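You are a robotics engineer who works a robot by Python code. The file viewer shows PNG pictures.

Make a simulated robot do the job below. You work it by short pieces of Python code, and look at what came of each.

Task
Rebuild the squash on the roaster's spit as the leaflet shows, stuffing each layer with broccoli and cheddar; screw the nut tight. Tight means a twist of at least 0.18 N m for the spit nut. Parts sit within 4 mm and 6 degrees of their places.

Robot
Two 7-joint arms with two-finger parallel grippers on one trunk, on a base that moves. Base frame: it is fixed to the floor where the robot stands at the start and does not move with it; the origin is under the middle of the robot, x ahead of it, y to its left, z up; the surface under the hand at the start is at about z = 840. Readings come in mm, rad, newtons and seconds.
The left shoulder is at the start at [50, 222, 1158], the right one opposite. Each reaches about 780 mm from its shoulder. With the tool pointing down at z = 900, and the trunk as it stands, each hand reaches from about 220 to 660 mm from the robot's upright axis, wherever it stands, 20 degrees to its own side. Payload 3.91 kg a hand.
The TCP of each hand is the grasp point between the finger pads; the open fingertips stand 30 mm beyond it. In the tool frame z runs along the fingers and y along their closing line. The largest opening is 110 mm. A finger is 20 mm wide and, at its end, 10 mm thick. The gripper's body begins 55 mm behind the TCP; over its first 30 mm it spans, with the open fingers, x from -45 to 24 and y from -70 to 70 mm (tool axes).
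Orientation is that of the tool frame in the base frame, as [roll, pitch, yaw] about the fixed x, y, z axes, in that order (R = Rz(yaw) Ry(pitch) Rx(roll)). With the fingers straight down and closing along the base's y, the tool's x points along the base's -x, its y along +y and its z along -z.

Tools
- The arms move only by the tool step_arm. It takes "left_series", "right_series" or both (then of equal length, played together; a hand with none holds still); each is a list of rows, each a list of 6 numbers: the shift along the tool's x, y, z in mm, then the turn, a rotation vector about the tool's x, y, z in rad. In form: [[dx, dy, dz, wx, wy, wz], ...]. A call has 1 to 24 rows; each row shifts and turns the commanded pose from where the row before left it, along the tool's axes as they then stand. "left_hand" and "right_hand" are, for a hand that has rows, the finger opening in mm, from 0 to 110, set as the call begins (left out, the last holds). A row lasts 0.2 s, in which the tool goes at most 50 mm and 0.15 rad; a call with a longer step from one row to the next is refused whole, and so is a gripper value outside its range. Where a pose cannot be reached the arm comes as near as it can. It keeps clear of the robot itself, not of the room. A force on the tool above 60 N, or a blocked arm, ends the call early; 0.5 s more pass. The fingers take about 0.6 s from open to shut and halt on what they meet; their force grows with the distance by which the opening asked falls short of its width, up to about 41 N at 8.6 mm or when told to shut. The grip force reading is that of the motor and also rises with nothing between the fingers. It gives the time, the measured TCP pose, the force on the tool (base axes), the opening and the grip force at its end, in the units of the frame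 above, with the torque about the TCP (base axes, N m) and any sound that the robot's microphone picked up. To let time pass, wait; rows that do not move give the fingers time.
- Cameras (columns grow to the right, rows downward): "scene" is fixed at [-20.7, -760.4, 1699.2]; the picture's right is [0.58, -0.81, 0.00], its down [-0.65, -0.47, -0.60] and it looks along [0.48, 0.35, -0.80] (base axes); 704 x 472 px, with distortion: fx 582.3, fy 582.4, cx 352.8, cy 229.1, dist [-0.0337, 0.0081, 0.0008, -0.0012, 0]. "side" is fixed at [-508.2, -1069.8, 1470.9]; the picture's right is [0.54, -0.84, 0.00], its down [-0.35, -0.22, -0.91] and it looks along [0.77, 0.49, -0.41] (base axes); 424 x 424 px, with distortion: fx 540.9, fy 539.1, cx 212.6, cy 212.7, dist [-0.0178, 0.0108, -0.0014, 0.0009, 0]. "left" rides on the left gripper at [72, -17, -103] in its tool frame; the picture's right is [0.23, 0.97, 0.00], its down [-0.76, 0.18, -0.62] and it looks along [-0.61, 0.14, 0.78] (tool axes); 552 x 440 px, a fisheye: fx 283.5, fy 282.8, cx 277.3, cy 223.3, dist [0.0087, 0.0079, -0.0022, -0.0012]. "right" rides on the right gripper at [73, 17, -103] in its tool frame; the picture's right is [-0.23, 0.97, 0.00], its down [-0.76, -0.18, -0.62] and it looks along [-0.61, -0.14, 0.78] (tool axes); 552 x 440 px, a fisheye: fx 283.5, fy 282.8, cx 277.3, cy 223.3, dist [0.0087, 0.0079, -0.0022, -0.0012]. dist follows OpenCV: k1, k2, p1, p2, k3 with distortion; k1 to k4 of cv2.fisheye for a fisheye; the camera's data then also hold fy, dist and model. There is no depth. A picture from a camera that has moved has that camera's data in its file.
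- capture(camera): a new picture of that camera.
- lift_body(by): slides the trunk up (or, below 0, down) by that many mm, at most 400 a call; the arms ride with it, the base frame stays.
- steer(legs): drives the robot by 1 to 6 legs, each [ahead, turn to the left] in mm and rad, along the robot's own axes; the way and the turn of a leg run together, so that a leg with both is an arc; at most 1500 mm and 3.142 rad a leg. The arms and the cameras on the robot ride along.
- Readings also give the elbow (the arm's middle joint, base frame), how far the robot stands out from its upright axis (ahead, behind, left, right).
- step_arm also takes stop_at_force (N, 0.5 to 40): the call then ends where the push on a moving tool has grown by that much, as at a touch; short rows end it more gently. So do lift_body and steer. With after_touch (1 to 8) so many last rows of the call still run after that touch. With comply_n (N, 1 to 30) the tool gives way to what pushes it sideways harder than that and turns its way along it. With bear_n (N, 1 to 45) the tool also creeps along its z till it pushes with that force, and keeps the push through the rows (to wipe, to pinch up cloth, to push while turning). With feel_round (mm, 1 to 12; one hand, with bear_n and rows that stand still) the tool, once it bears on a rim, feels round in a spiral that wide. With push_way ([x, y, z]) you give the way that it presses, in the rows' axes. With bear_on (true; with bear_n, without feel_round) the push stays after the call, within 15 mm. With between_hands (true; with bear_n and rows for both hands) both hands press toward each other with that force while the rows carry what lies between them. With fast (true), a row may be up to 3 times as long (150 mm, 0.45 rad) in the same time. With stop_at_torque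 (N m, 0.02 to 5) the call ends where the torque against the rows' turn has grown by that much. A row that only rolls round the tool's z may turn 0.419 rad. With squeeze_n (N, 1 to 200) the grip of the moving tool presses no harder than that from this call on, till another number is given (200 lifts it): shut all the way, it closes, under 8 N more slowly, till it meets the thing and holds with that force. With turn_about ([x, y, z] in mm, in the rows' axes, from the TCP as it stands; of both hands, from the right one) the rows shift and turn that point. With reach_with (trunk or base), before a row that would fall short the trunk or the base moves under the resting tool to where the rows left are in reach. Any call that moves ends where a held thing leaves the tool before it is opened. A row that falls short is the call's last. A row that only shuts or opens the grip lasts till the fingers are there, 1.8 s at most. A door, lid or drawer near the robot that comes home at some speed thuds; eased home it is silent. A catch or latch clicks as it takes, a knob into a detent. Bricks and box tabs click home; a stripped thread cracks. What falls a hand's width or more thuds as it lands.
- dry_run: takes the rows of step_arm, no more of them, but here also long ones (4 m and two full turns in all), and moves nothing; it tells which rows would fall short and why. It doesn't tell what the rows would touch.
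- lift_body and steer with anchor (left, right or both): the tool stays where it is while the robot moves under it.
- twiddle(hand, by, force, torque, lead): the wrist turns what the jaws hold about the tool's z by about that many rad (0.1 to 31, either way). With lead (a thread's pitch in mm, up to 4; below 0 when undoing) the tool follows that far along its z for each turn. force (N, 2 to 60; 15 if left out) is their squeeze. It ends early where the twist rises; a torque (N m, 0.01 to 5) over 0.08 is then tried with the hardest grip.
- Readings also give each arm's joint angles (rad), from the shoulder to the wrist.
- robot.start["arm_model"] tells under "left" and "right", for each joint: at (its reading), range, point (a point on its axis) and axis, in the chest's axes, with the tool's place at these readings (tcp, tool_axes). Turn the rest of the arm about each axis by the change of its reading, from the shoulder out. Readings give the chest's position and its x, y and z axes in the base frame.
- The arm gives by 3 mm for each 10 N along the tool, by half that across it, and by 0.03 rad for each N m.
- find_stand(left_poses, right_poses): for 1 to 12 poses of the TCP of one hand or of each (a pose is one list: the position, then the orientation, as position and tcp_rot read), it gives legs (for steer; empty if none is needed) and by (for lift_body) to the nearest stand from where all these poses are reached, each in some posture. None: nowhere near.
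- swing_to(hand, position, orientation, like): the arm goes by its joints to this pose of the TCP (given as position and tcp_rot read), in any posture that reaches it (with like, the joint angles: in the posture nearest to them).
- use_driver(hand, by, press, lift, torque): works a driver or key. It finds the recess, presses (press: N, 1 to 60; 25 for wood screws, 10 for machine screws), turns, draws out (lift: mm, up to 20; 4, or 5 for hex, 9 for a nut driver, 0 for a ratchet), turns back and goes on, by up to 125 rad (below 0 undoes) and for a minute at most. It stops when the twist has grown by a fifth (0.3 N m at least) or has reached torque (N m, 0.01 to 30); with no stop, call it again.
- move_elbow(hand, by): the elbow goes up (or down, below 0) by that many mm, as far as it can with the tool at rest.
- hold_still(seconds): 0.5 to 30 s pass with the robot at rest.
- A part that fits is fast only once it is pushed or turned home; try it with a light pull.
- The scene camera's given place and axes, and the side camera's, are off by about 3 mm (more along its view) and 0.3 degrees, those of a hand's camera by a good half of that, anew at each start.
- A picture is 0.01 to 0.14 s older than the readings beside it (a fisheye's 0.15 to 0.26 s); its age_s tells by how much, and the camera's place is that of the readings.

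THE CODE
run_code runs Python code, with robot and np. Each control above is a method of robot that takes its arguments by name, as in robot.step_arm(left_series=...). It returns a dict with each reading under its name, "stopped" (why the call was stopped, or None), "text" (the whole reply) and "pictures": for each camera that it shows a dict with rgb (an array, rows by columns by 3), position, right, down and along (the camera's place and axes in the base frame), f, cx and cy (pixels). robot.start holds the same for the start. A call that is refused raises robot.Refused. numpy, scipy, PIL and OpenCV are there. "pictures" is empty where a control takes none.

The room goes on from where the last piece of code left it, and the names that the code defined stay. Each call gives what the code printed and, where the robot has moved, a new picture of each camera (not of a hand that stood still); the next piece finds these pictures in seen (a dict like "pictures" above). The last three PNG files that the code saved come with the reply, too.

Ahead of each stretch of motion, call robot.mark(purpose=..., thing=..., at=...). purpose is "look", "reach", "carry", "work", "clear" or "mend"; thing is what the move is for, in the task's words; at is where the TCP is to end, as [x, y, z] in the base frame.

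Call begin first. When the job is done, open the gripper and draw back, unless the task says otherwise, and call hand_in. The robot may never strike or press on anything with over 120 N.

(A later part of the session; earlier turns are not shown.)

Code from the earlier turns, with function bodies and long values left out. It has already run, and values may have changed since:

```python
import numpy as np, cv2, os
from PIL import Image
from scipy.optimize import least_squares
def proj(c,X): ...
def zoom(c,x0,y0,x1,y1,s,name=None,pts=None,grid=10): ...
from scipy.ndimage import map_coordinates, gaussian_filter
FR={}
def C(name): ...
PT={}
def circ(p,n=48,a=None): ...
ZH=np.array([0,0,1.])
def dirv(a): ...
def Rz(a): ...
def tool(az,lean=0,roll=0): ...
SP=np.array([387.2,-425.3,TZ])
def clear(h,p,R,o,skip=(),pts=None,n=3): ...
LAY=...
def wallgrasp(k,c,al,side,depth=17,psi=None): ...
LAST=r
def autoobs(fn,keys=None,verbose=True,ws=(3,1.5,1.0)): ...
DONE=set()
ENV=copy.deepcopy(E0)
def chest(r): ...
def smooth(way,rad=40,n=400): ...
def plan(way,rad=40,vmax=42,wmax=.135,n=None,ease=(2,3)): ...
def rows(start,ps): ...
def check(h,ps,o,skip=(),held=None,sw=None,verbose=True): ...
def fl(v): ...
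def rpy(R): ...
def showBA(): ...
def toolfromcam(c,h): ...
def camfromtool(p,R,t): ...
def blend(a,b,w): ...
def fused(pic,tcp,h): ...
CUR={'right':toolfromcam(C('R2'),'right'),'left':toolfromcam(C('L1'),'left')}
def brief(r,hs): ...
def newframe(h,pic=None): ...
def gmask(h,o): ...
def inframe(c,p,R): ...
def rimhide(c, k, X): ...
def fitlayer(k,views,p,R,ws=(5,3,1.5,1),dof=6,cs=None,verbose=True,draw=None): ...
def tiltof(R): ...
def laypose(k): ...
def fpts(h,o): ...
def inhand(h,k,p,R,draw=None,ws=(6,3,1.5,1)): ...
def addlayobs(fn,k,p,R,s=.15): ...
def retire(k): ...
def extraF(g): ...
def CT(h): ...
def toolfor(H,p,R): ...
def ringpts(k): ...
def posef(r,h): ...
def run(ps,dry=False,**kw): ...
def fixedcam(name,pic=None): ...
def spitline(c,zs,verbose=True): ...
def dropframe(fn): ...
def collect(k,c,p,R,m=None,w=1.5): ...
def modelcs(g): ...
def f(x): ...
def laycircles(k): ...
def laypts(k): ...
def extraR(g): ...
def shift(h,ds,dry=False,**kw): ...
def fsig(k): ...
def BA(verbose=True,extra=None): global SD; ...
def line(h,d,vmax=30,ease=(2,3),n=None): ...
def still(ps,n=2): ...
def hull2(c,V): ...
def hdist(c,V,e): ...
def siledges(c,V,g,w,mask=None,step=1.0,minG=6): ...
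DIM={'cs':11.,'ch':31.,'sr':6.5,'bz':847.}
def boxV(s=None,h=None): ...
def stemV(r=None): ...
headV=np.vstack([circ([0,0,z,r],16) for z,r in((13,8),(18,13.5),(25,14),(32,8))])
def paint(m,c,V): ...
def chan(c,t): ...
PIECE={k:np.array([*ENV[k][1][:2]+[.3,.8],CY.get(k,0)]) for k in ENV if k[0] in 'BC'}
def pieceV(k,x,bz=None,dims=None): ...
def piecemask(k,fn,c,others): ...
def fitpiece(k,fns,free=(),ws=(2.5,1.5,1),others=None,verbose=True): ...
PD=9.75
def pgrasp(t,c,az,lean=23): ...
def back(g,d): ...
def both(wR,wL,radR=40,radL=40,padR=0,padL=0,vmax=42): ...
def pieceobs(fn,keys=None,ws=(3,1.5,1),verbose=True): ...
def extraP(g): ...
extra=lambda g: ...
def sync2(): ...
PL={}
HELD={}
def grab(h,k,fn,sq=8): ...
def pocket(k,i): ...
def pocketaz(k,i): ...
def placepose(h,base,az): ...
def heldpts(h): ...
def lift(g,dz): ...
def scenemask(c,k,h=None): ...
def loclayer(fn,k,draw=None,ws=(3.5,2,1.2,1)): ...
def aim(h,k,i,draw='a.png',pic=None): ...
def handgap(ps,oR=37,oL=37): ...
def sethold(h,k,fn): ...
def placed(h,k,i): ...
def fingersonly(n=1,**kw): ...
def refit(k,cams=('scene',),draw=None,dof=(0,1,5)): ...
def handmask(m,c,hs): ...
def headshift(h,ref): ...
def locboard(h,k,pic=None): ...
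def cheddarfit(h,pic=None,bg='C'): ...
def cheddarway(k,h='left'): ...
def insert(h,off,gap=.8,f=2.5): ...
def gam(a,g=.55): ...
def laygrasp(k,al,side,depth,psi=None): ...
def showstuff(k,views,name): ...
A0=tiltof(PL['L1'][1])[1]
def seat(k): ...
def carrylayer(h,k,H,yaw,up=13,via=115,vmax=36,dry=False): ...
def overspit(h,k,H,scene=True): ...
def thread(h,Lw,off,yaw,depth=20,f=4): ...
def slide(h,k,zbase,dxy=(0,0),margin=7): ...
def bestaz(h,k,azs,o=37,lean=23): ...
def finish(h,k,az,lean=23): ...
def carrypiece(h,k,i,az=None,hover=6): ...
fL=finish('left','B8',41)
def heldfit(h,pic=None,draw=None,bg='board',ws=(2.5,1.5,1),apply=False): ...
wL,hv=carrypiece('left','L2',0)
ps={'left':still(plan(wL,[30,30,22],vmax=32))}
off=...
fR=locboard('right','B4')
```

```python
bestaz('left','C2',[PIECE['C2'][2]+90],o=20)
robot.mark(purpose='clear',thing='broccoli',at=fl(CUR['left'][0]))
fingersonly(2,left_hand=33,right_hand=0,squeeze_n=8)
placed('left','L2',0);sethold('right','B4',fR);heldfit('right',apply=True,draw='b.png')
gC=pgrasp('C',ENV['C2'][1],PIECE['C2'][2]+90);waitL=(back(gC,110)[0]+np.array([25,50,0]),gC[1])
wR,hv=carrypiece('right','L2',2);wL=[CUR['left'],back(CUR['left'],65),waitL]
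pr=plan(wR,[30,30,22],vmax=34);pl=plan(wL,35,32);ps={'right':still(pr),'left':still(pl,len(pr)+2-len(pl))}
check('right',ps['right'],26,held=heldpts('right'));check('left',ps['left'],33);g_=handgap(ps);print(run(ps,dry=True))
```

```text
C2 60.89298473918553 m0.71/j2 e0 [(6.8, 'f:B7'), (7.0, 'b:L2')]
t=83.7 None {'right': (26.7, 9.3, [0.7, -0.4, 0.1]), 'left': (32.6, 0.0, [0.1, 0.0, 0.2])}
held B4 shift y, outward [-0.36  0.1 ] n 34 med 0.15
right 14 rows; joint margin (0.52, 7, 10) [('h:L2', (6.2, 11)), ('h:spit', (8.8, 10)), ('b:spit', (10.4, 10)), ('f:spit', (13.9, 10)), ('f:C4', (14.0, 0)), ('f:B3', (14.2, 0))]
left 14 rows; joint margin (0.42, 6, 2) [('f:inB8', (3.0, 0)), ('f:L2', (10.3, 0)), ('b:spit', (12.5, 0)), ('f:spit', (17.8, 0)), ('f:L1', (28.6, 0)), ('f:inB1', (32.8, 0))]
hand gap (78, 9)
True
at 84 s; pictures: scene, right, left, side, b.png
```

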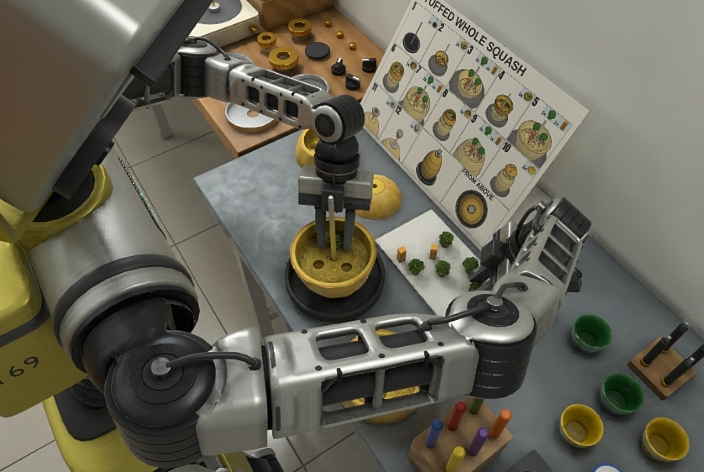

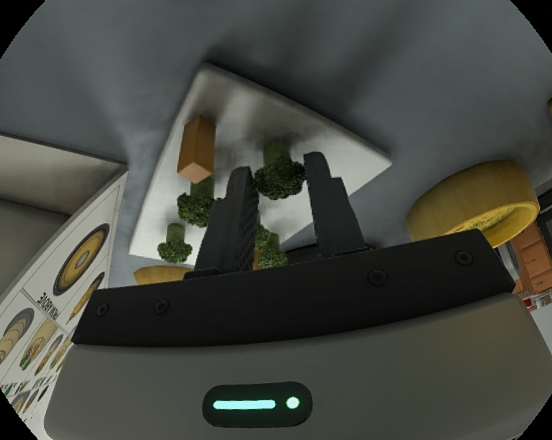

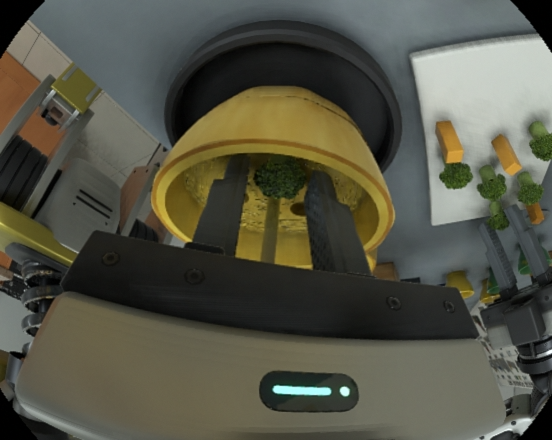

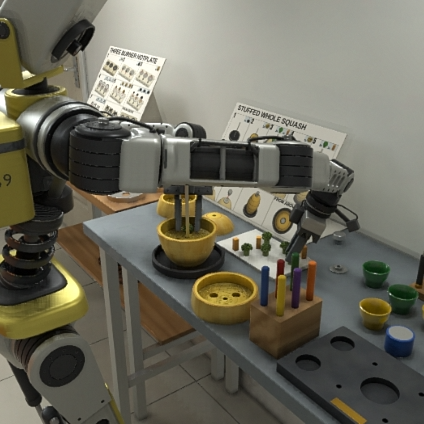

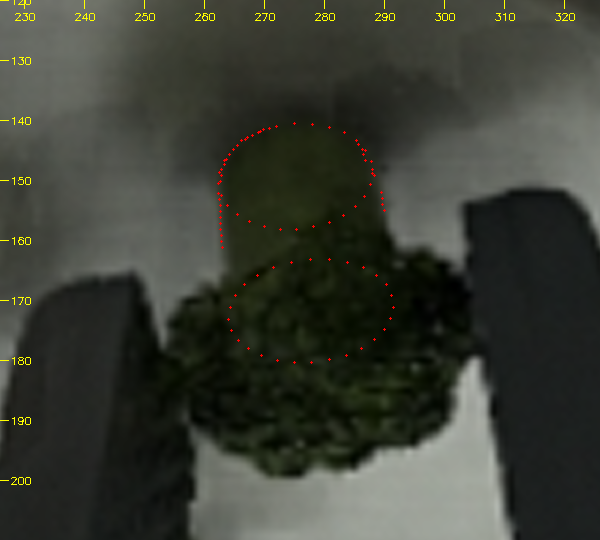

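```python
robot.mark(purpose='carry',thing='broccoli',at=fl(lift(hv,-6-PD)[0]))
r=run(ps)
PL['L2']=refit('L2');ENV['L2']=('L2',PL['L2'][0].copy())
off,x=aim('right','L2',2)
```

```text
t=86.6 stopped=None
 right p=[ 387.3 -459.8  952. ] open=26.7 grip=9.5 F=[-0.3, -0.4, -0.5] M=[0.02, -0.01, 0.01] q=[ 1.72  0.52 -2.06  1.94 -1.33  0.79  2.47] elbz=1249
 left p=[ 532.7 -403.   995. ] open=32.6 grip=0.0 F=[0.9, 0.8, -0.2] M=[0.01, -0.02, 0.01] q=[ 1.16  0.55 -1.15  1.57  1.51 -1.47 -0.79] elbz=1121
 left_mean force: [-0.22, 0.27, 0.33]
 right_mean force: [0.11, 0.22, -0.2]
 left joints allow a turn about the tool's z of: [2.094, -3.84]
 right joints allow a turn about the tool's z of: [1.047, -5.411]
  right read-target [ 0.21 -0.2  -0.77] [-4. -0. -2.]
  left read-target [-0.14  0.5  -1.45] [-4. -2. -2.]
fit L2 n [59, 40] med 0.09 inl 1.0
layer moved [0.12 0.05 0.  ] yaw 28.7
few edges
loc L2 [128, 20] med 0.1 inl 0.95 dp [0.41 0.44 0.15] [-1.4 -0.6  1.5] marks 4
piece base - pocket mouth [-0.48 -0.05  5.54] tilt (array([0.03, 0.12]), -25.8) cmd err [-0.56  0.17 -0.14]
at 87 s; pictures: scene, right, left, side, a.png
```

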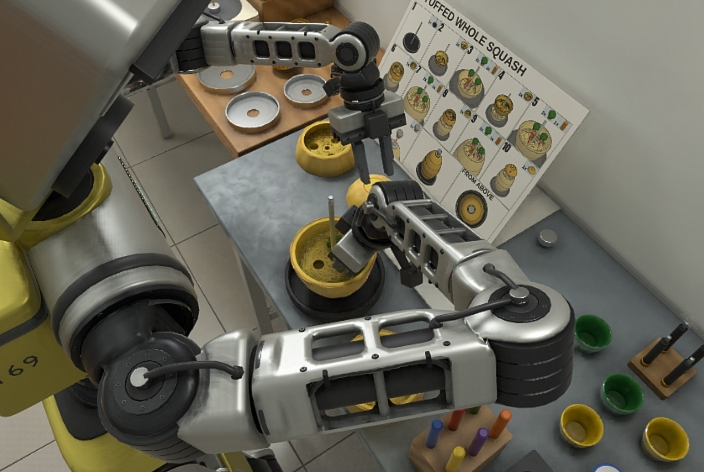

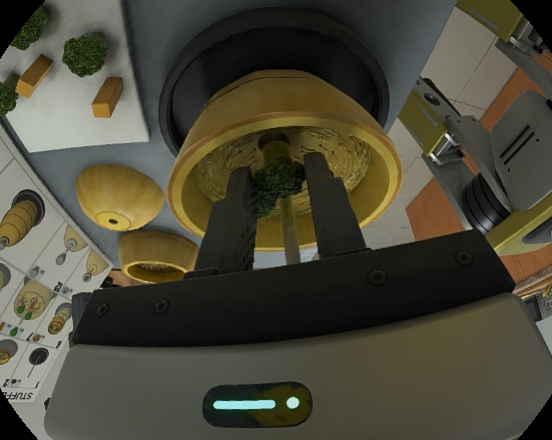

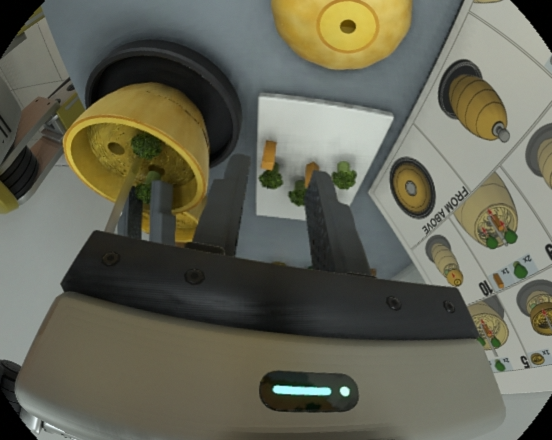

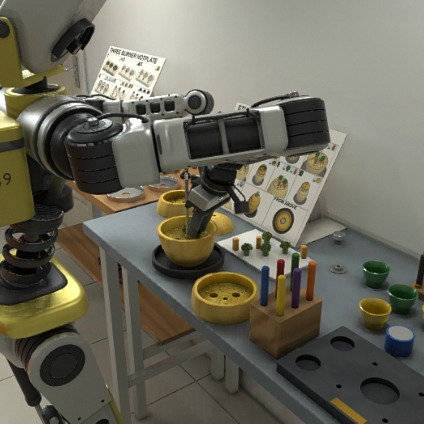

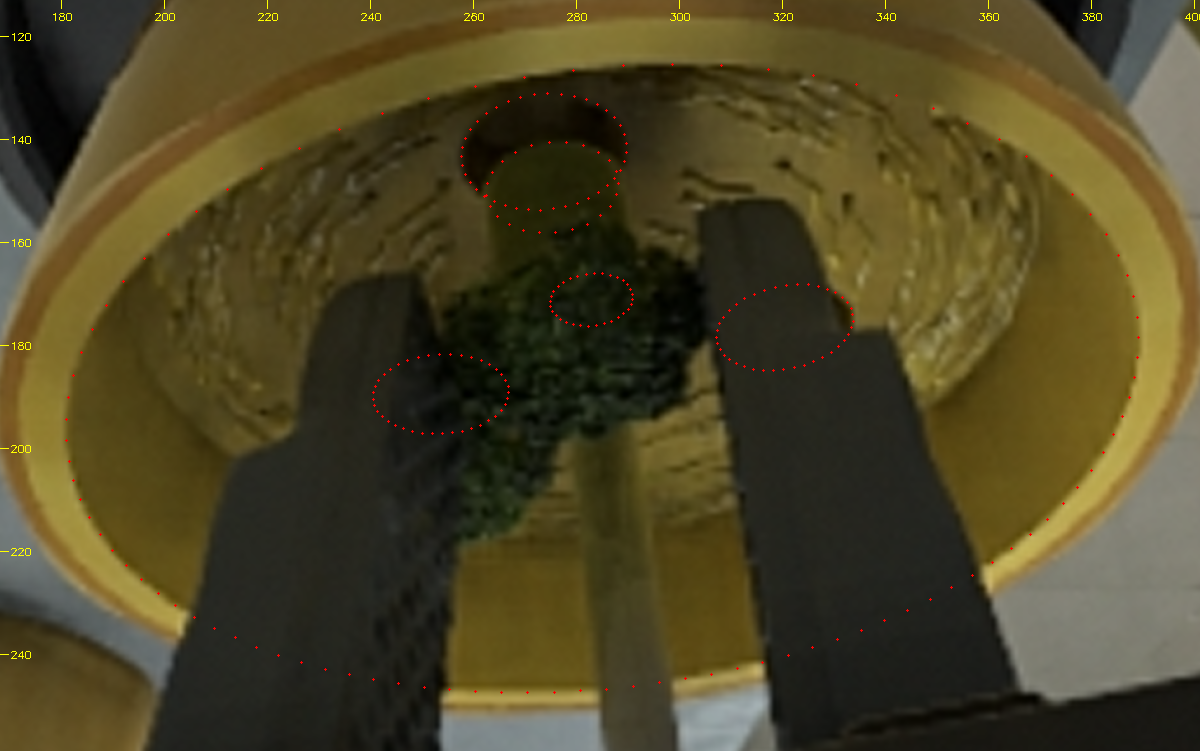

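```python
r=insert('right',off)
if r['stopped'] is None:
    placed('right','L2',2)
    fL=locboard('left','C2')
    print(tiltof(laypose('L3')[1]))
    g3=laygrasp('L3',tiltof(laypose('L3')[1])[1]-90,1,16,psi=27);gC=pgrasp('C',ENV['C2'][1],PIECE['C2'][2]+90)
    print('L3 grasp',g3[0],clear('right',*g3,22,n=4))
    e3=ENV['L3'];ENV['L3']=('L3',seat('L3'))
    print('placed',clear('right',*wallgrasp('L3',seat('L3'),A0-90,1,16,27),22,n=4));ENV['L3']=e3
    c0=CUR['right'];w3=back(g3,80)
    wR=[c0,back(c0,65),(np.array([400,-570,1015.]),blend(c0,w3,.5)[1]),w3]
    wL=[CUR['left'],back(gC,50),gC]
    pr=[c0]*2+plan(wR,[25,50],vmax=36,wmax=.147,ease=(1,2));print(len(pr))
    check('right',pr,33)
```

```text
t=88.0 stopped=None
 right p=[ 387.6 -458.5  938.6] open=26.7 grip=9.8 F=[0.0, 0.1, 0.2] M=[0.02, 0.02, 0.01] q=[ 1.69  0.5  -2.08  1.92 -1.36  0.77  2.48] elbz=1241
 right joints allow a turn about the tool's z of: [1.047, -5.411]
  right read-target [0.5  0.95 0.77] [-3. -0. -3.]
went down 13.7 of 14.5
piece moved in the fingers (px) 0 0 0.89
Lf33 [('cap', [0.0, 0.0])]
Lf33 [('B2', [-0.2, -0.2]), ('B6', [0.2, -0.2]), ('C2', [0.1, 0.1]), ('C3', [-0.1, 0.2])]
Lf33 dp [ 0.15  0.13 -0.52] cmd err [ 0.81  0.15 -0.43]
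C2 in tool [-50.53   1.85 154.41]
(array([0., 0.]), 94.1)
L3 grasp [ 344.17 -596.3   890.43] [(2.3, 'f:L3'), (16.8, 'f:table'), (19.1, 'b:block'), (31.7, 'b:peg0')]
placed [(2.3, 'f:L3'), (8.9, 'b:spit'), (19.2, 'f:L2'), (25.8, 'f:inB4')]
26
right 26 rows; joint margin (-1.8, 7, 25) [('f:L2', (2.8, 0)), ('f:inB4', (3.0, 0)), ('b:spit', (9.7, 0)), ('f:inB8', (12.9, 0)), ('b:peg0', (13.3, 25)), ('f:spit', (16.3, 0))]
at 88 s; pictures: scene, right, side
```

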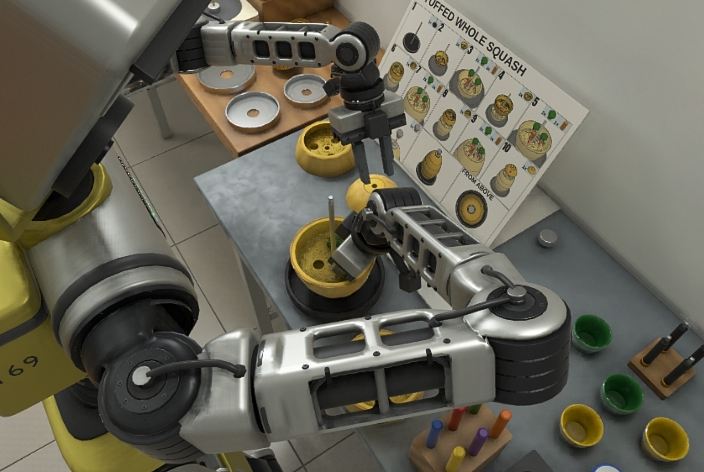

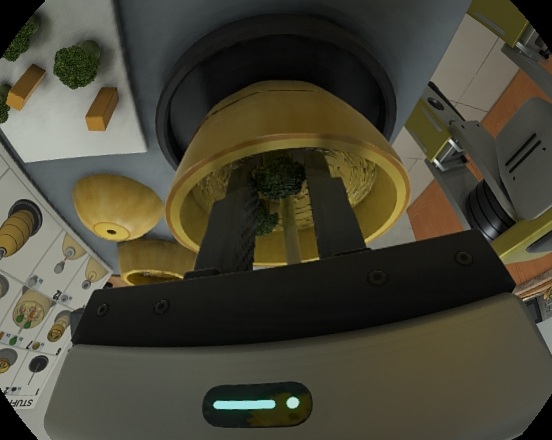

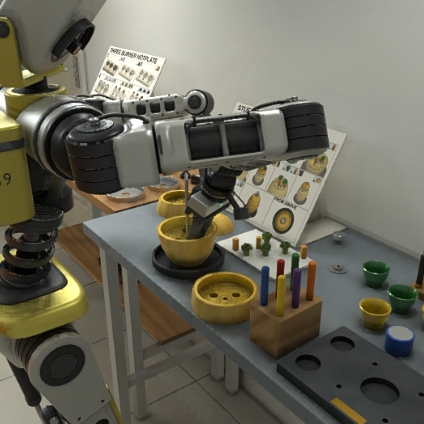

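```python
Rw3=tool(tiltof(laypose('L3')[1])[1],0,LAY['L3']['tilt'])
w3=(g3[0]-Rw3[:,2]*95,g3[1])
c0=CUR['right'];m1=(np.array([385,-575,1022.]),tool(-20,5,0));m2=(np.array([362,-605,1015.]),tool(45,-15,-4))
wR=[c0,back(c0,60),m1,m2]
pr=[c0]*2+plan(wR,[25,80],vmax=36,wmax=.147,ease=(1,2));print(len(pr))
pl=plan([CUR['left'],back(gC,50),gC],30,vmax=26);pl=[CUR['left']]*(len(pr)-len(pl)-2)+pl+[gC]*2
ps={'right':pr,'left':pl};check('right',pr,33);check('left',pl,21);g_=handgap(ps)
if g_>30 and run(ps,dry=True):
    robot.mark(purpose='reach',thing='cheddar',at=fl(gC[0]))
    r=run(ps,right_hand=33,left_hand=21)
    fL=locboard('left','C2');print((CUR['left'][1].T@Rz(PIECE['C2'][2]))[1])
```

```text
22
right 22 rows; joint margin (0.32, 4, 21) [('f:L2', (2.8, 0)), ('f:inB4', (3.0, 0)), ('b:spit', (9.7, 0)), ('f:inB8', (12.9, 0)), ('f:spit', (16.3, 0)), ('f:L1', (20.8, 0))]
left 22 rows; joint margin (0.54, 6, 10) [('f:C2', (2.9, 18)), ('f:B7', (6.7, 19)), ('b:L2', (7.0, 19)), ('f:roaster', (11.6, 19)), ('f:table', (23.9, 19)), ('f:L2', (24.3, 16))]
hand gap (78, 0)
t=93.2 stopped=None
 right p=[ 361.  -605.1 1014.6] open=33.6 grip=0.0 F=[0.2, 0.9, -0.3] M=[-0.01, 0.01, -0.05] q=[ 1.85  1.   -1.97  2.19 -1.62  1.09  0.02] elbz=1260
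 left p=[ 488.  -491.3  894.5] open=20.5 grip=0.1 F=[0.2, 0.2, -0.1] M=[0.0, 0.01, 0.02] q=[ 1.03  0.28 -1.28  1.37  1.31 -1.28 -0.74] elbz=1076
 left joints allow a turn about the tool's z of: [2.269, -4.363]
 right joints allow a turn about the tool's z of: [2.967, -2.967]
  right read-target [-0.46 -0.62 -0.26] [-4.  2.  2.]
  left read-target [ 1.1  -0.13 -0.65] [-4. -2. -2.]
Lf34 []
Lf34 [('B2', [0.0, -0.1]), ('B3', [0.0, 0.1]), ('C2', [0.1, -0.0]), ('C3', [0.0, 0.2])]
Lf34 dp [-0.34  0.5   0.19] cmd err [-0.6  -0.17  0.35]
C2 in tool [ 1.9   0.01 23.01]
[ 1. -0.  0.]
at 93 s; pictures: scene, right, left, side
```

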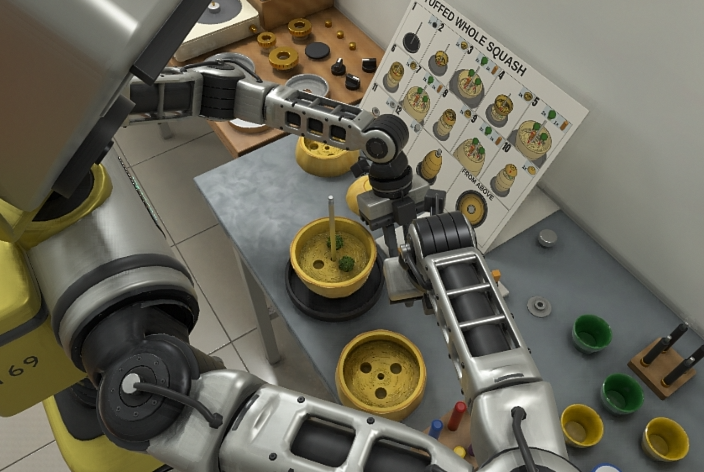

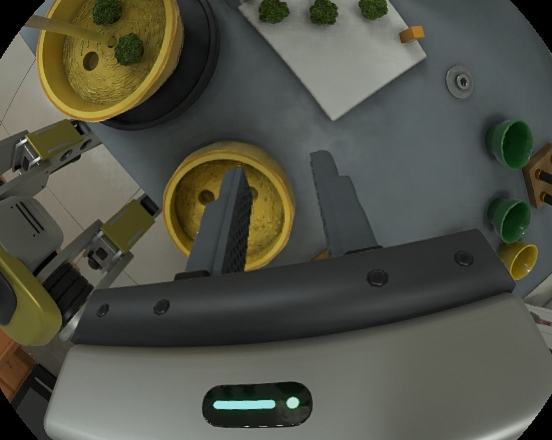

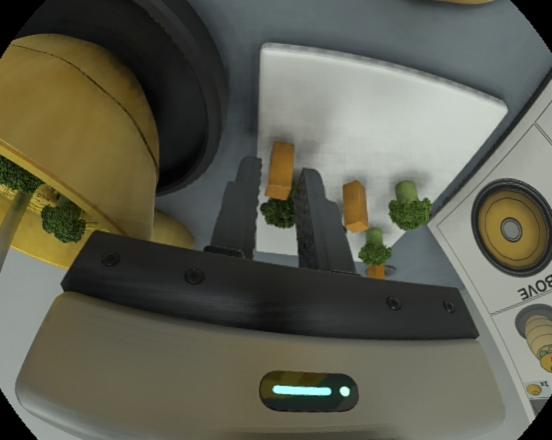

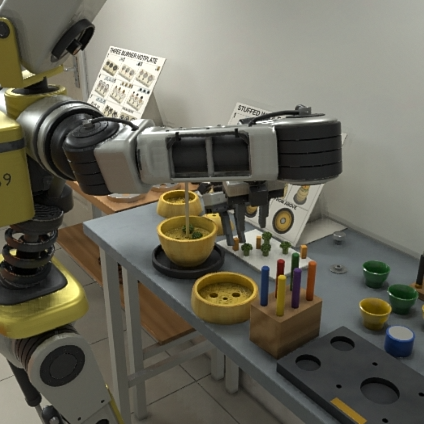

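```python
fingersonly(2,left_hand=0,squeeze_n=8)
sethold('left','C2',fL);heldfit('left',draw='b.png',apply=True);cheddarfit('left')
PL['L2']=refit('L2');ENV['L2']=('L2',PL['L2'][0].copy())
def cheddarway(k,h='left',hover=5):
    az=pocketaz(k,1);hv=placepose(h,pocket(k,1)+ZH*hover,az);c0=CUR[h];zb=pocket(k,1)[2]+44
    w1=(np.array([c0[0][0]+8,c0[0][1]+8,max(c0[0][2]+55,zb+43-12)]),c0[1])
    w2=placepose(h,np.array([*(SP+dirv(25)*92)[:2],zb+4]),72);w3=placepose(h,np.array([*(SP+dirv(108)*44)[:2],zb+1]),118)
    return [c0,w1,w2,w3,lift(hv,42-hover),hv],hv
wL,hv=cheddarway('L2');ps={'left':still(plan(wL,[35,50,30,18],vmax=38))}
check('left',ps['left'],12,held=heldpts('left'));handgap({'left':ps['left'],'right':[CUR['right']]*30});print(run(ps,dry=True))
```

```text
t=94.5 None {'left': (11.0, 15.6, [0.0, -0.2, 0.1])}
held C2 shift y, outward [ 0.36 -1.86] n 56 med 0.22
free fit [ 2.64 -0.74 -5.09 -4.16] 80 0.09 world [1.51 4.23 3.64]
fit L2 n [85, 40] med 0.1 inl 0.99
layer moved [-0.   -0.11  0.  ] yaw 28.7
left 20 rows; joint margin (0.11, 4, 11) [('h:L2', (5.2, 17)), ('f:spit', (12.5, 15)), ('b:spit', (12.7, 15)), ('f:B7', (13.1, 0)), ('h:B7', (15.0, 0)), ('h:spit', (15.6, 16))]
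hand gap (100, 15)
True
at 95 s; pictures: scene, left, side, b.png
```

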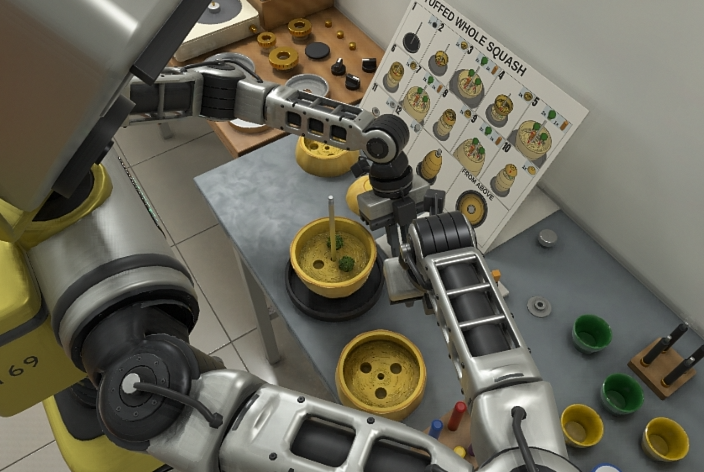

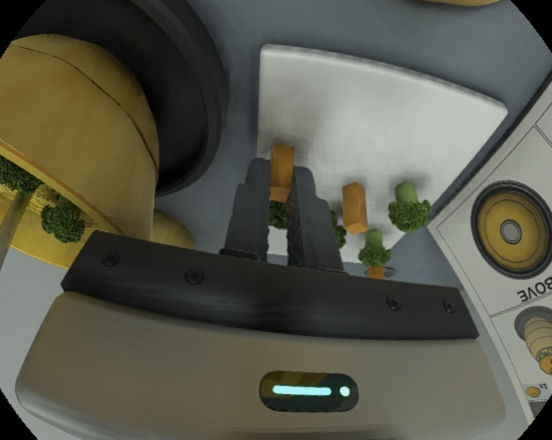

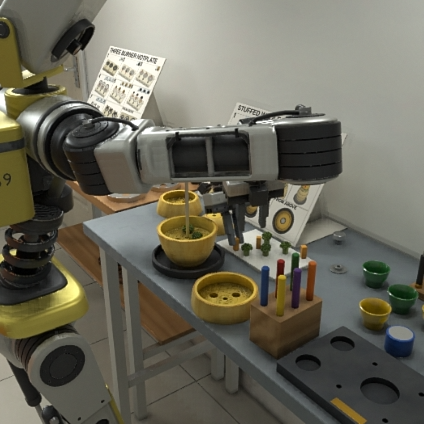

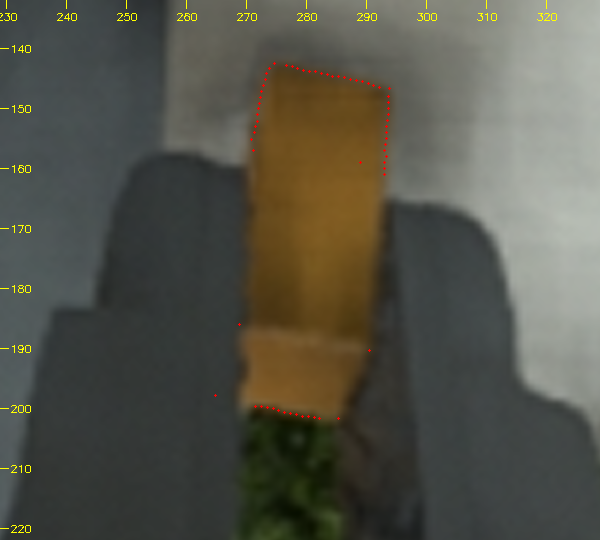

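```python
def holdfresh(h,k,sizes=False):
    """after closing: piece still stands on the board"""
    DONE.add(k);fn=newframe(h);autoobs(fn,verbose=False);pieceobs(fn,verbose=False);BA(extra=extra,verbose=False);sync2()
    autoobs(fn,ws=(1.5,1),verbose=False);pieceobs(fn,ws=(1.5,1));BA(extra=extra,verbose=False);sync2()
    tl=toolfromcam(C(fn),h);print('dp',FR[fn]['dp'][:3],'sd',SD['f',fn][:3],'moved',tl[0]-CUR[h][0]);CUR[h]=(tl[0],CUR[h][1])
    ENV[k]=(k[0],np.array([*PT['x'+k][:2],DIM['bz']]));sethold(h,k,fn);heldfit(h,FR[fn]['pic'],apply=True,draw='b.png');print(HELD[h]['p']);return fn
FR[fL]['k']=np.array([3,3,3,1,1,1.])
fL=holdfresh('left','C2')
Hh=HELD['left'];c=dict(CT('left'),rgb=FR[fL]['pic']['rgb']);m=gmask('left',12.5)
for nm,g in (('R-B',chan(c,'C')),('-B',-gaussian_filter(c['rgb'][...,2].astype(float),.5))):
    x=np.array([0,0,11.,30.4]);z=Hh['R'][:,2];o=np.array([1.,0,0])-z*z[0];o/=np.linalg.norm(o)
    VV=lambda x:boxV(x[2],x[3])@Hh['R'].T+Hh['p']+o*x[0]+[0,x[1],0]
    for w in(1.5,1):
        e=siledges(c,VV(x),g,w,m,step=.7);s=least_squares(lambda y:hdist(c,VV(y),e),x,loss='cauchy',f_scale=.3);x=s.x
    print(nm,x,len(e),np.median(np.abs(s.fun)))
```

```text
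Lf35 [('B2', [-0.0, 0.0]), ('B3', [0.1, -0.1]), ('C3', [-0.0, 0.2])]
dp [-0.05 -0.04 -0.13] sd [0.3  0.28 0.46] moved [ 0.37 -0.04 -0.53]
held C2 shift y, outward [ 0.27 -0.9 ] n 55 med 0.2
[ 9.92  0.27 45.01]
R-B [-0.08 -0.15 11.35 30.4 ] 79 0.09685587320163336
-B [ 0.17  0.01 11.21 29.4 ] 68 0.1819865597118735
at 95 s; pictures: b.png
```

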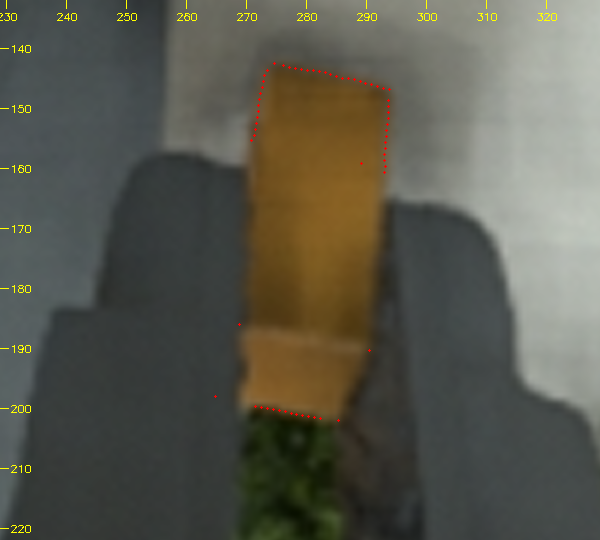

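```python
DIM['cs']=11.3
z=Hh['R'][:,2];o=np.array([1.,0,0])-z*z[0];o/=np.linalg.norm(o);Hh['p']=Hh['p']+o*.35+z*.27-[0,.15,0]
wL,hv=cheddarway('L2');ps={'left':still(plan(wL,[35,50,30,18],vmax=38),3)}
if run(ps,dry=True):
    robot.mark(purpose='carry',thing='cheddar',at=fl(lift(hv,-5-PD)[0]))
    r=run(ps);off,x=aim('left','L2',1)
def sideview(h,k,i,name='b.png',half=26):
    o_='right' if h=='left' else 'left';fn=newframe(o_);autoobs(fn,verbose=False);pieceobs(fn,verbose=False)
    sv=HELD.pop(o_,None);t2=loclayer(fn,k);c=camfromtool(*t2,CT(o_));c['rgb']=FR[fn]['pic']['rgb'];Hh=HELD[h]
    if sv:HELD[o_]=sv
    V=(boxV() if Hh['k'][0]=='C' else circ([0,0,0,7.05],20))@Hh['R'].T+Hh['p'];Vw=V@CUR[h][1].T+CUR[h][0];u=proj(c,pocket(k,i)+ZH*8)[0].astype(int)
    Image.fromarray(gam(zoom(c,u[0]-half,u[1]-half,u[0]+half,u[1]+half,900/(2*half),pts=np.vstack([proj(c,Vw),proj(c,circ([*pocket(k,i),9],30))]),grid=5),.65)).save(name);return c,Vw
c2,Vw=sideview('left','L2',1)
```

```text
t=98.8 stopped=None
 left p=[ 358.6 -409.4  953.2] open=10.9 grip=15.9 F=[0.4, -0.3, 0.2] M=[-0.04, 0.01, 0.01] q=[ 1.13  0.32 -1.56  2.25  0.76 -1.77  1.64] elbz=1093
 left_mean force: [0.09, 0.02, -0.47]
 right_mean force: [-0.09, 0.13, -0.07]
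 left joints allow a turn about the tool's z of: [5.411, -1.745]
  left read-target [ 0.75 -1.95 -0.79] [ 4.  3. -1.]
held C2 shift y, outward [0.31 0.21] n 28 med 0.17
loc L2 [143, 20] med 0.1 inl 0.9 dp [-0.78 -0.12 -0.17] [-1.8 -0.2  2.2] marks 0
piece base - pocket mouth [-0.46 -1.92  5.57] tilt (array([ 0.05, -0.26]), 148.6) cmd err [-0.71 -1.33  0.91]
loc L2 [86, 26] med 0.1 inl 0.96 dp [-1.16  0.04  0.36] [-1.9  0.6 -0.3] marks 3
at 99 s; pictures: scene, left, side, a.png, b.png
```

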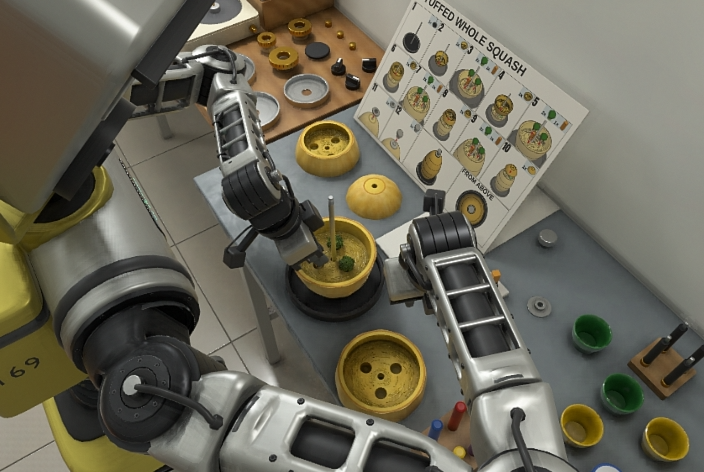

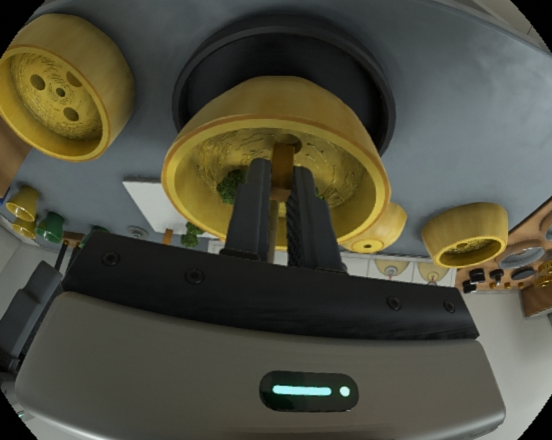

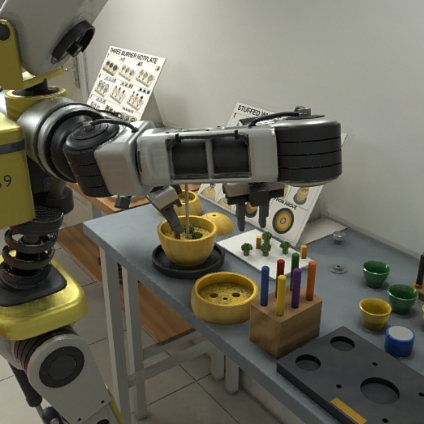

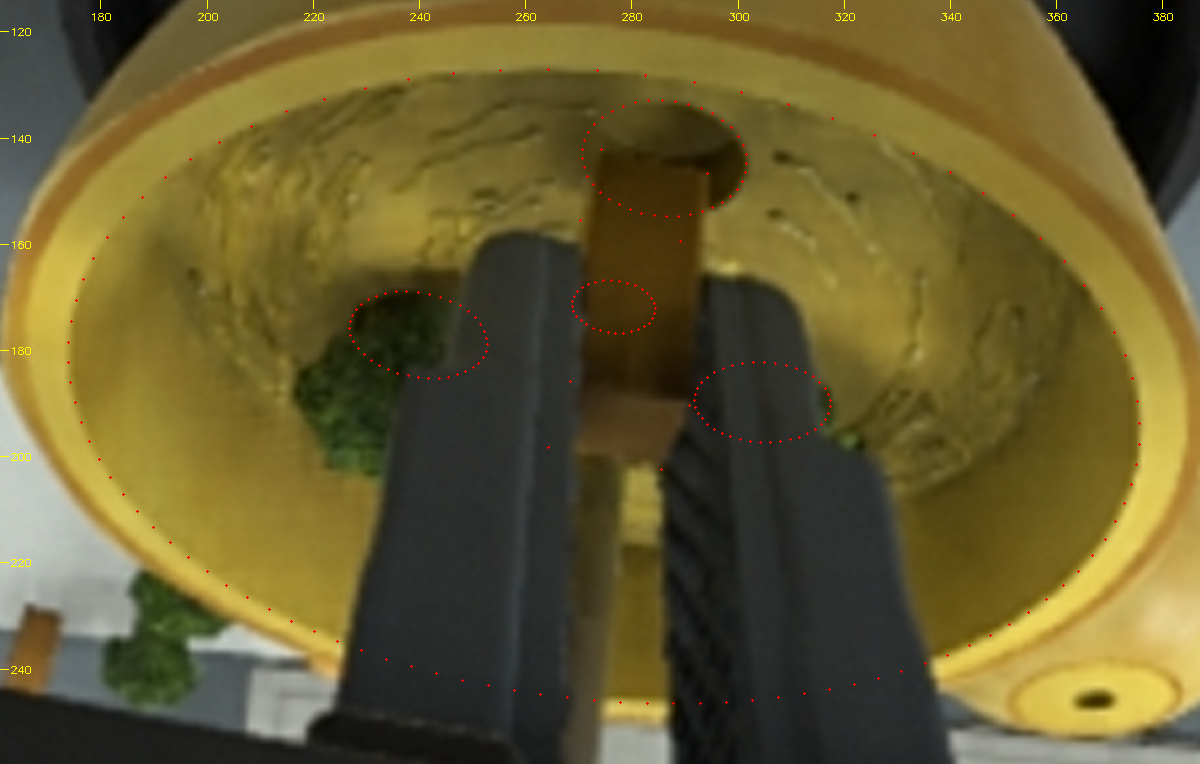

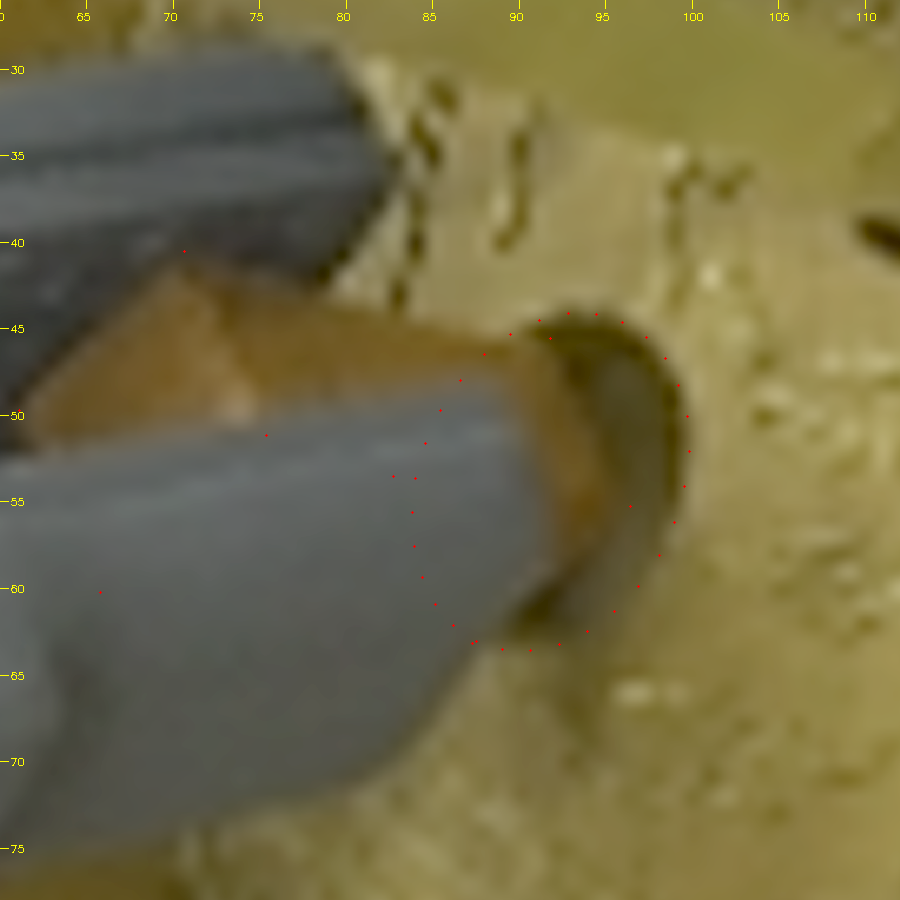

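```python
import inspect
robot.mark(purpose='carry',thing='cheddar into the second layer',at=fl(CUR['left'][0]+[0.8,1.7,-15]))
bias=np.array([.34,-.2,0])
d=-off*[1,1,0]+bias
r=shift('left',[d*.7+[0,0,-1.4],d+[0,0,-2.9],d+[0,0,-2.9],d+[0,0,-2.9]])
off,x=aim('left','L2',1)
c2,Vw=sideview('left','L2',1)
```

```text
t=99.7 stopped=None
 left p=[ 358.4 -407.7  952.5] open=10.9 grip=15.8 F=[-0.7, 1.1, 0.5] M=[-0.01, 0.01, 0.0] q=[ 1.12  0.33 -1.57  2.25  0.75 -1.77  1.64] elbz=1093
 left_mean force: [-0.41, 0.16, -0.03]
 right_mean force: [-0.24, -0.2, 0.17]
 left joints allow a turn about the tool's z of: [5.411, -1.745]
  left read-target [0.16 0.14 0.82] [ 1.  0. -2.]
held C2 shift y, outward [0.1  0.29] n 24 med 0.25
loc L2 [140, 20] med 0.1 inl 0.94 dp [ 0.35 -0.5  -0.21] [-0.3 -0.1  2.2] marks 0
piece base - pocket mouth [-0.35  0.28  3.24] tilt (array([ 0.07, -0.23]), 148.5) cmd err [-0.74  0.45  0.24]
loc L2 [87, 5, 25] med 0.11 inl 0.94 dp [-1.38 -0.01  0.49] [-1.   1.9 -0.3] marks 3
at 100 s; pictures: scene, side, a.png, b.png
```

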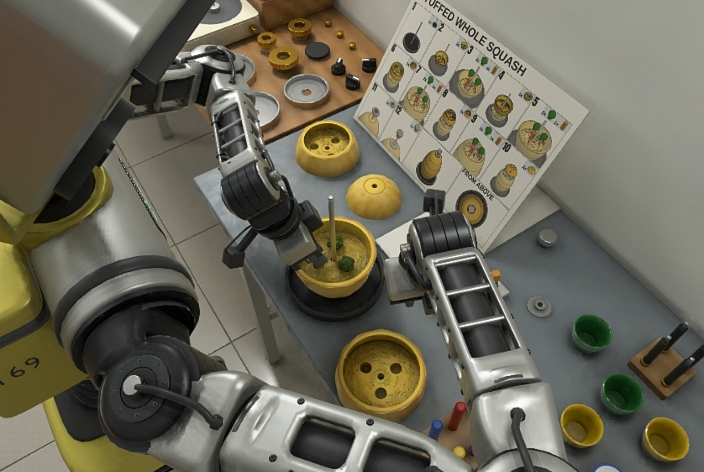

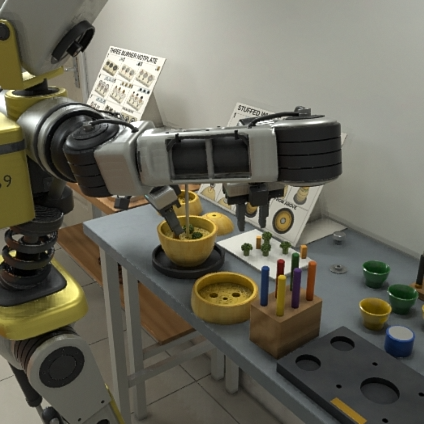

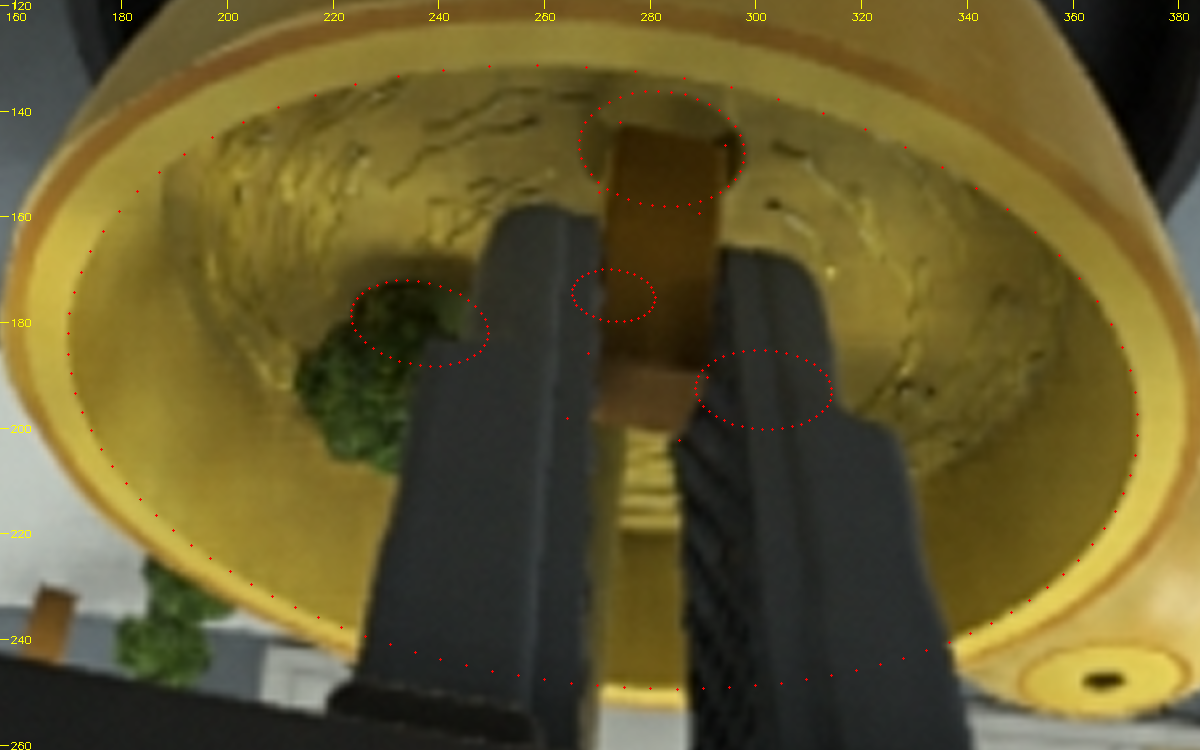

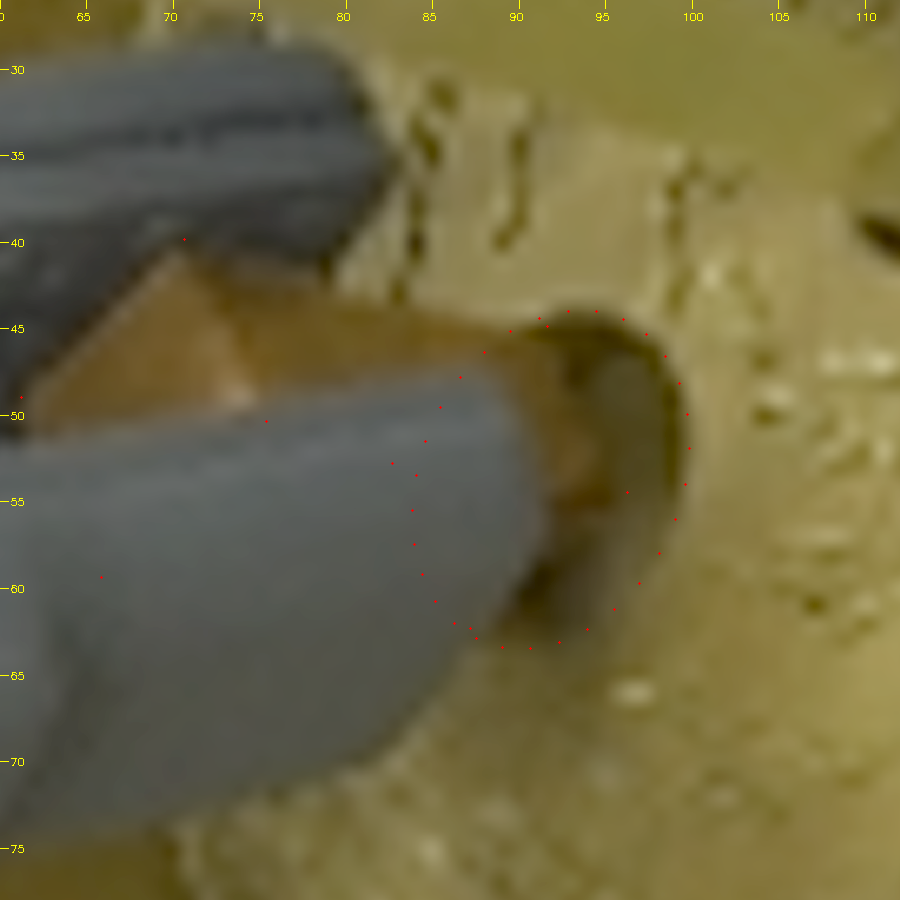

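```python
r=insert('left',off-bias,gap=.5)
```

```text
t=100.8 stopped=stopped in row 3 (left hand): the force on the tool changed by as much as was asked; the commanded pose now lies on the row's line, as far along as the tool got
 left p=[ 360.3 -406.9  948.6] open=10.9 grip=15.8 F=[0.4, 0.0, 0.1] M=[0.02, 0.05, -0.04] q=[ 1.12  0.33 -1.57  2.25  0.74 -1.76  1.63] elbz=1091
 left joints allow a turn about the tool's z of: [5.411, -1.745]
 stopped in row 3 (left hand): the force on the tool changed by as much as was asked; the commanded pose now lies on the row's line, as far along as the tool got
  left read-target [2.04 0.91 8.84] [ 3.  2. -0.]
went down 3.7 of 12.5
piece moved in the fingers (px) 0 0 0.99
at 101 s; pictures: scene, left, side
```

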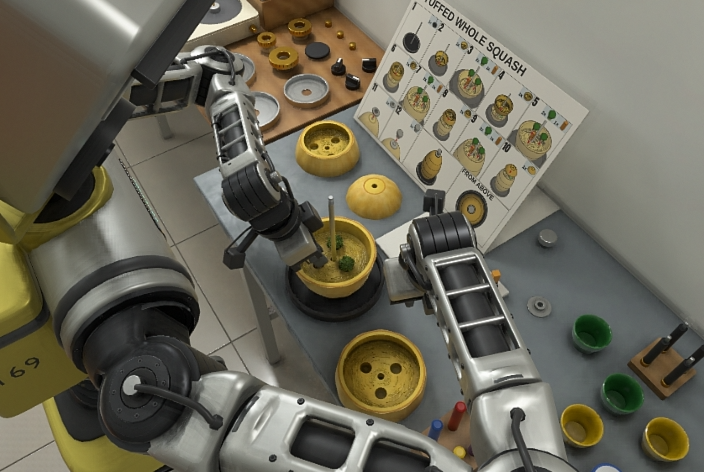

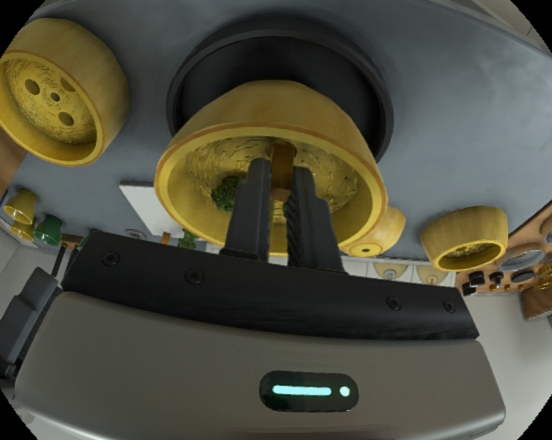

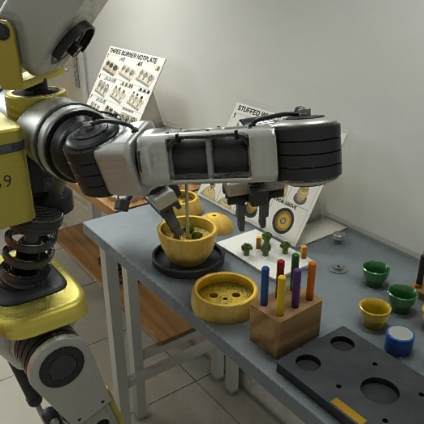

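```python
print(r['text'])
off,x=aim('left','L2',1)
c2,Vw=sideview('left','L2',1)
```

```text
t: 100.8
left_position: [360.3, -406.9, 948.6]
left_tcp_rot: [3.139, 0.395, 2.594]
left_wrist_force: [0.4, 0.0, 0.1]
left_wrist_torque: [0.02, 0.05, -0.04]
left_opening: 10.9
left_gripper_force: 15.8
left_joint angles: [1.119, 0.333, -1.571, 2.248, 0.742, -1.759, 1.634]
left_elbow: [463.3, -136.3, 1091.9]
right_position: [361.2, -605.0, 1014.5]
right_tcp_rot: [3.071, -0.256, 0.805]
right_wrist_force: [-0.2, 0.3, -0.9]
right_wrist_torque: [0.03, 0.0, -0.03]
right_opening: 33.6
right_gripper_force: 0.0
right_joint angles: [1.861, 1.0, -1.97, 2.194, -1.611, 1.101, 0.023]
right_elbow: [107.1, -814.3, 1259.2]
left joints allow a turn about the tool's z of: [5.411, -1.745]
trunk travel left (down, up): [-458.0, 24.0]
robot x, y, heading: [68.2, -303.1, -0.367]
stands out: [435.0, 293.0, 357.0, 528.0]
chest position: [66.0, -305.0, 1216.6]
chest axes: [[0.9336, -0.3584, 0.0], [0.3584, 0.9336, 0.0], [0.0, 0.0, 1.0]]
stopped in row 3 (left hand): the force on the tool changed by as much as was asked; the commanded pose now lies on the row's line, as far along as the tool got
held C2 shift y, outward [0.06 0.22] n 20 med 0.33
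loc L2 [142, 13] med 0.11 inl 0.94 dp [-0.94 -0.61 -0.78] [-1.  -1.   1.9] marks 0
piece base - pocket mouth [ 0.54  0.6  -0.1 ] tilt (array([ 0.04, -0.28]), 148.6) cmd err [-1.86 -0.16  0.31]
loc L2 [87, 20] med 0.1 inl 0.94 dp [-0.93 -0.03  0.63] [-0.4  0.6  0.4] marks 2
at 101 s; pictures: a.png, b.png
```

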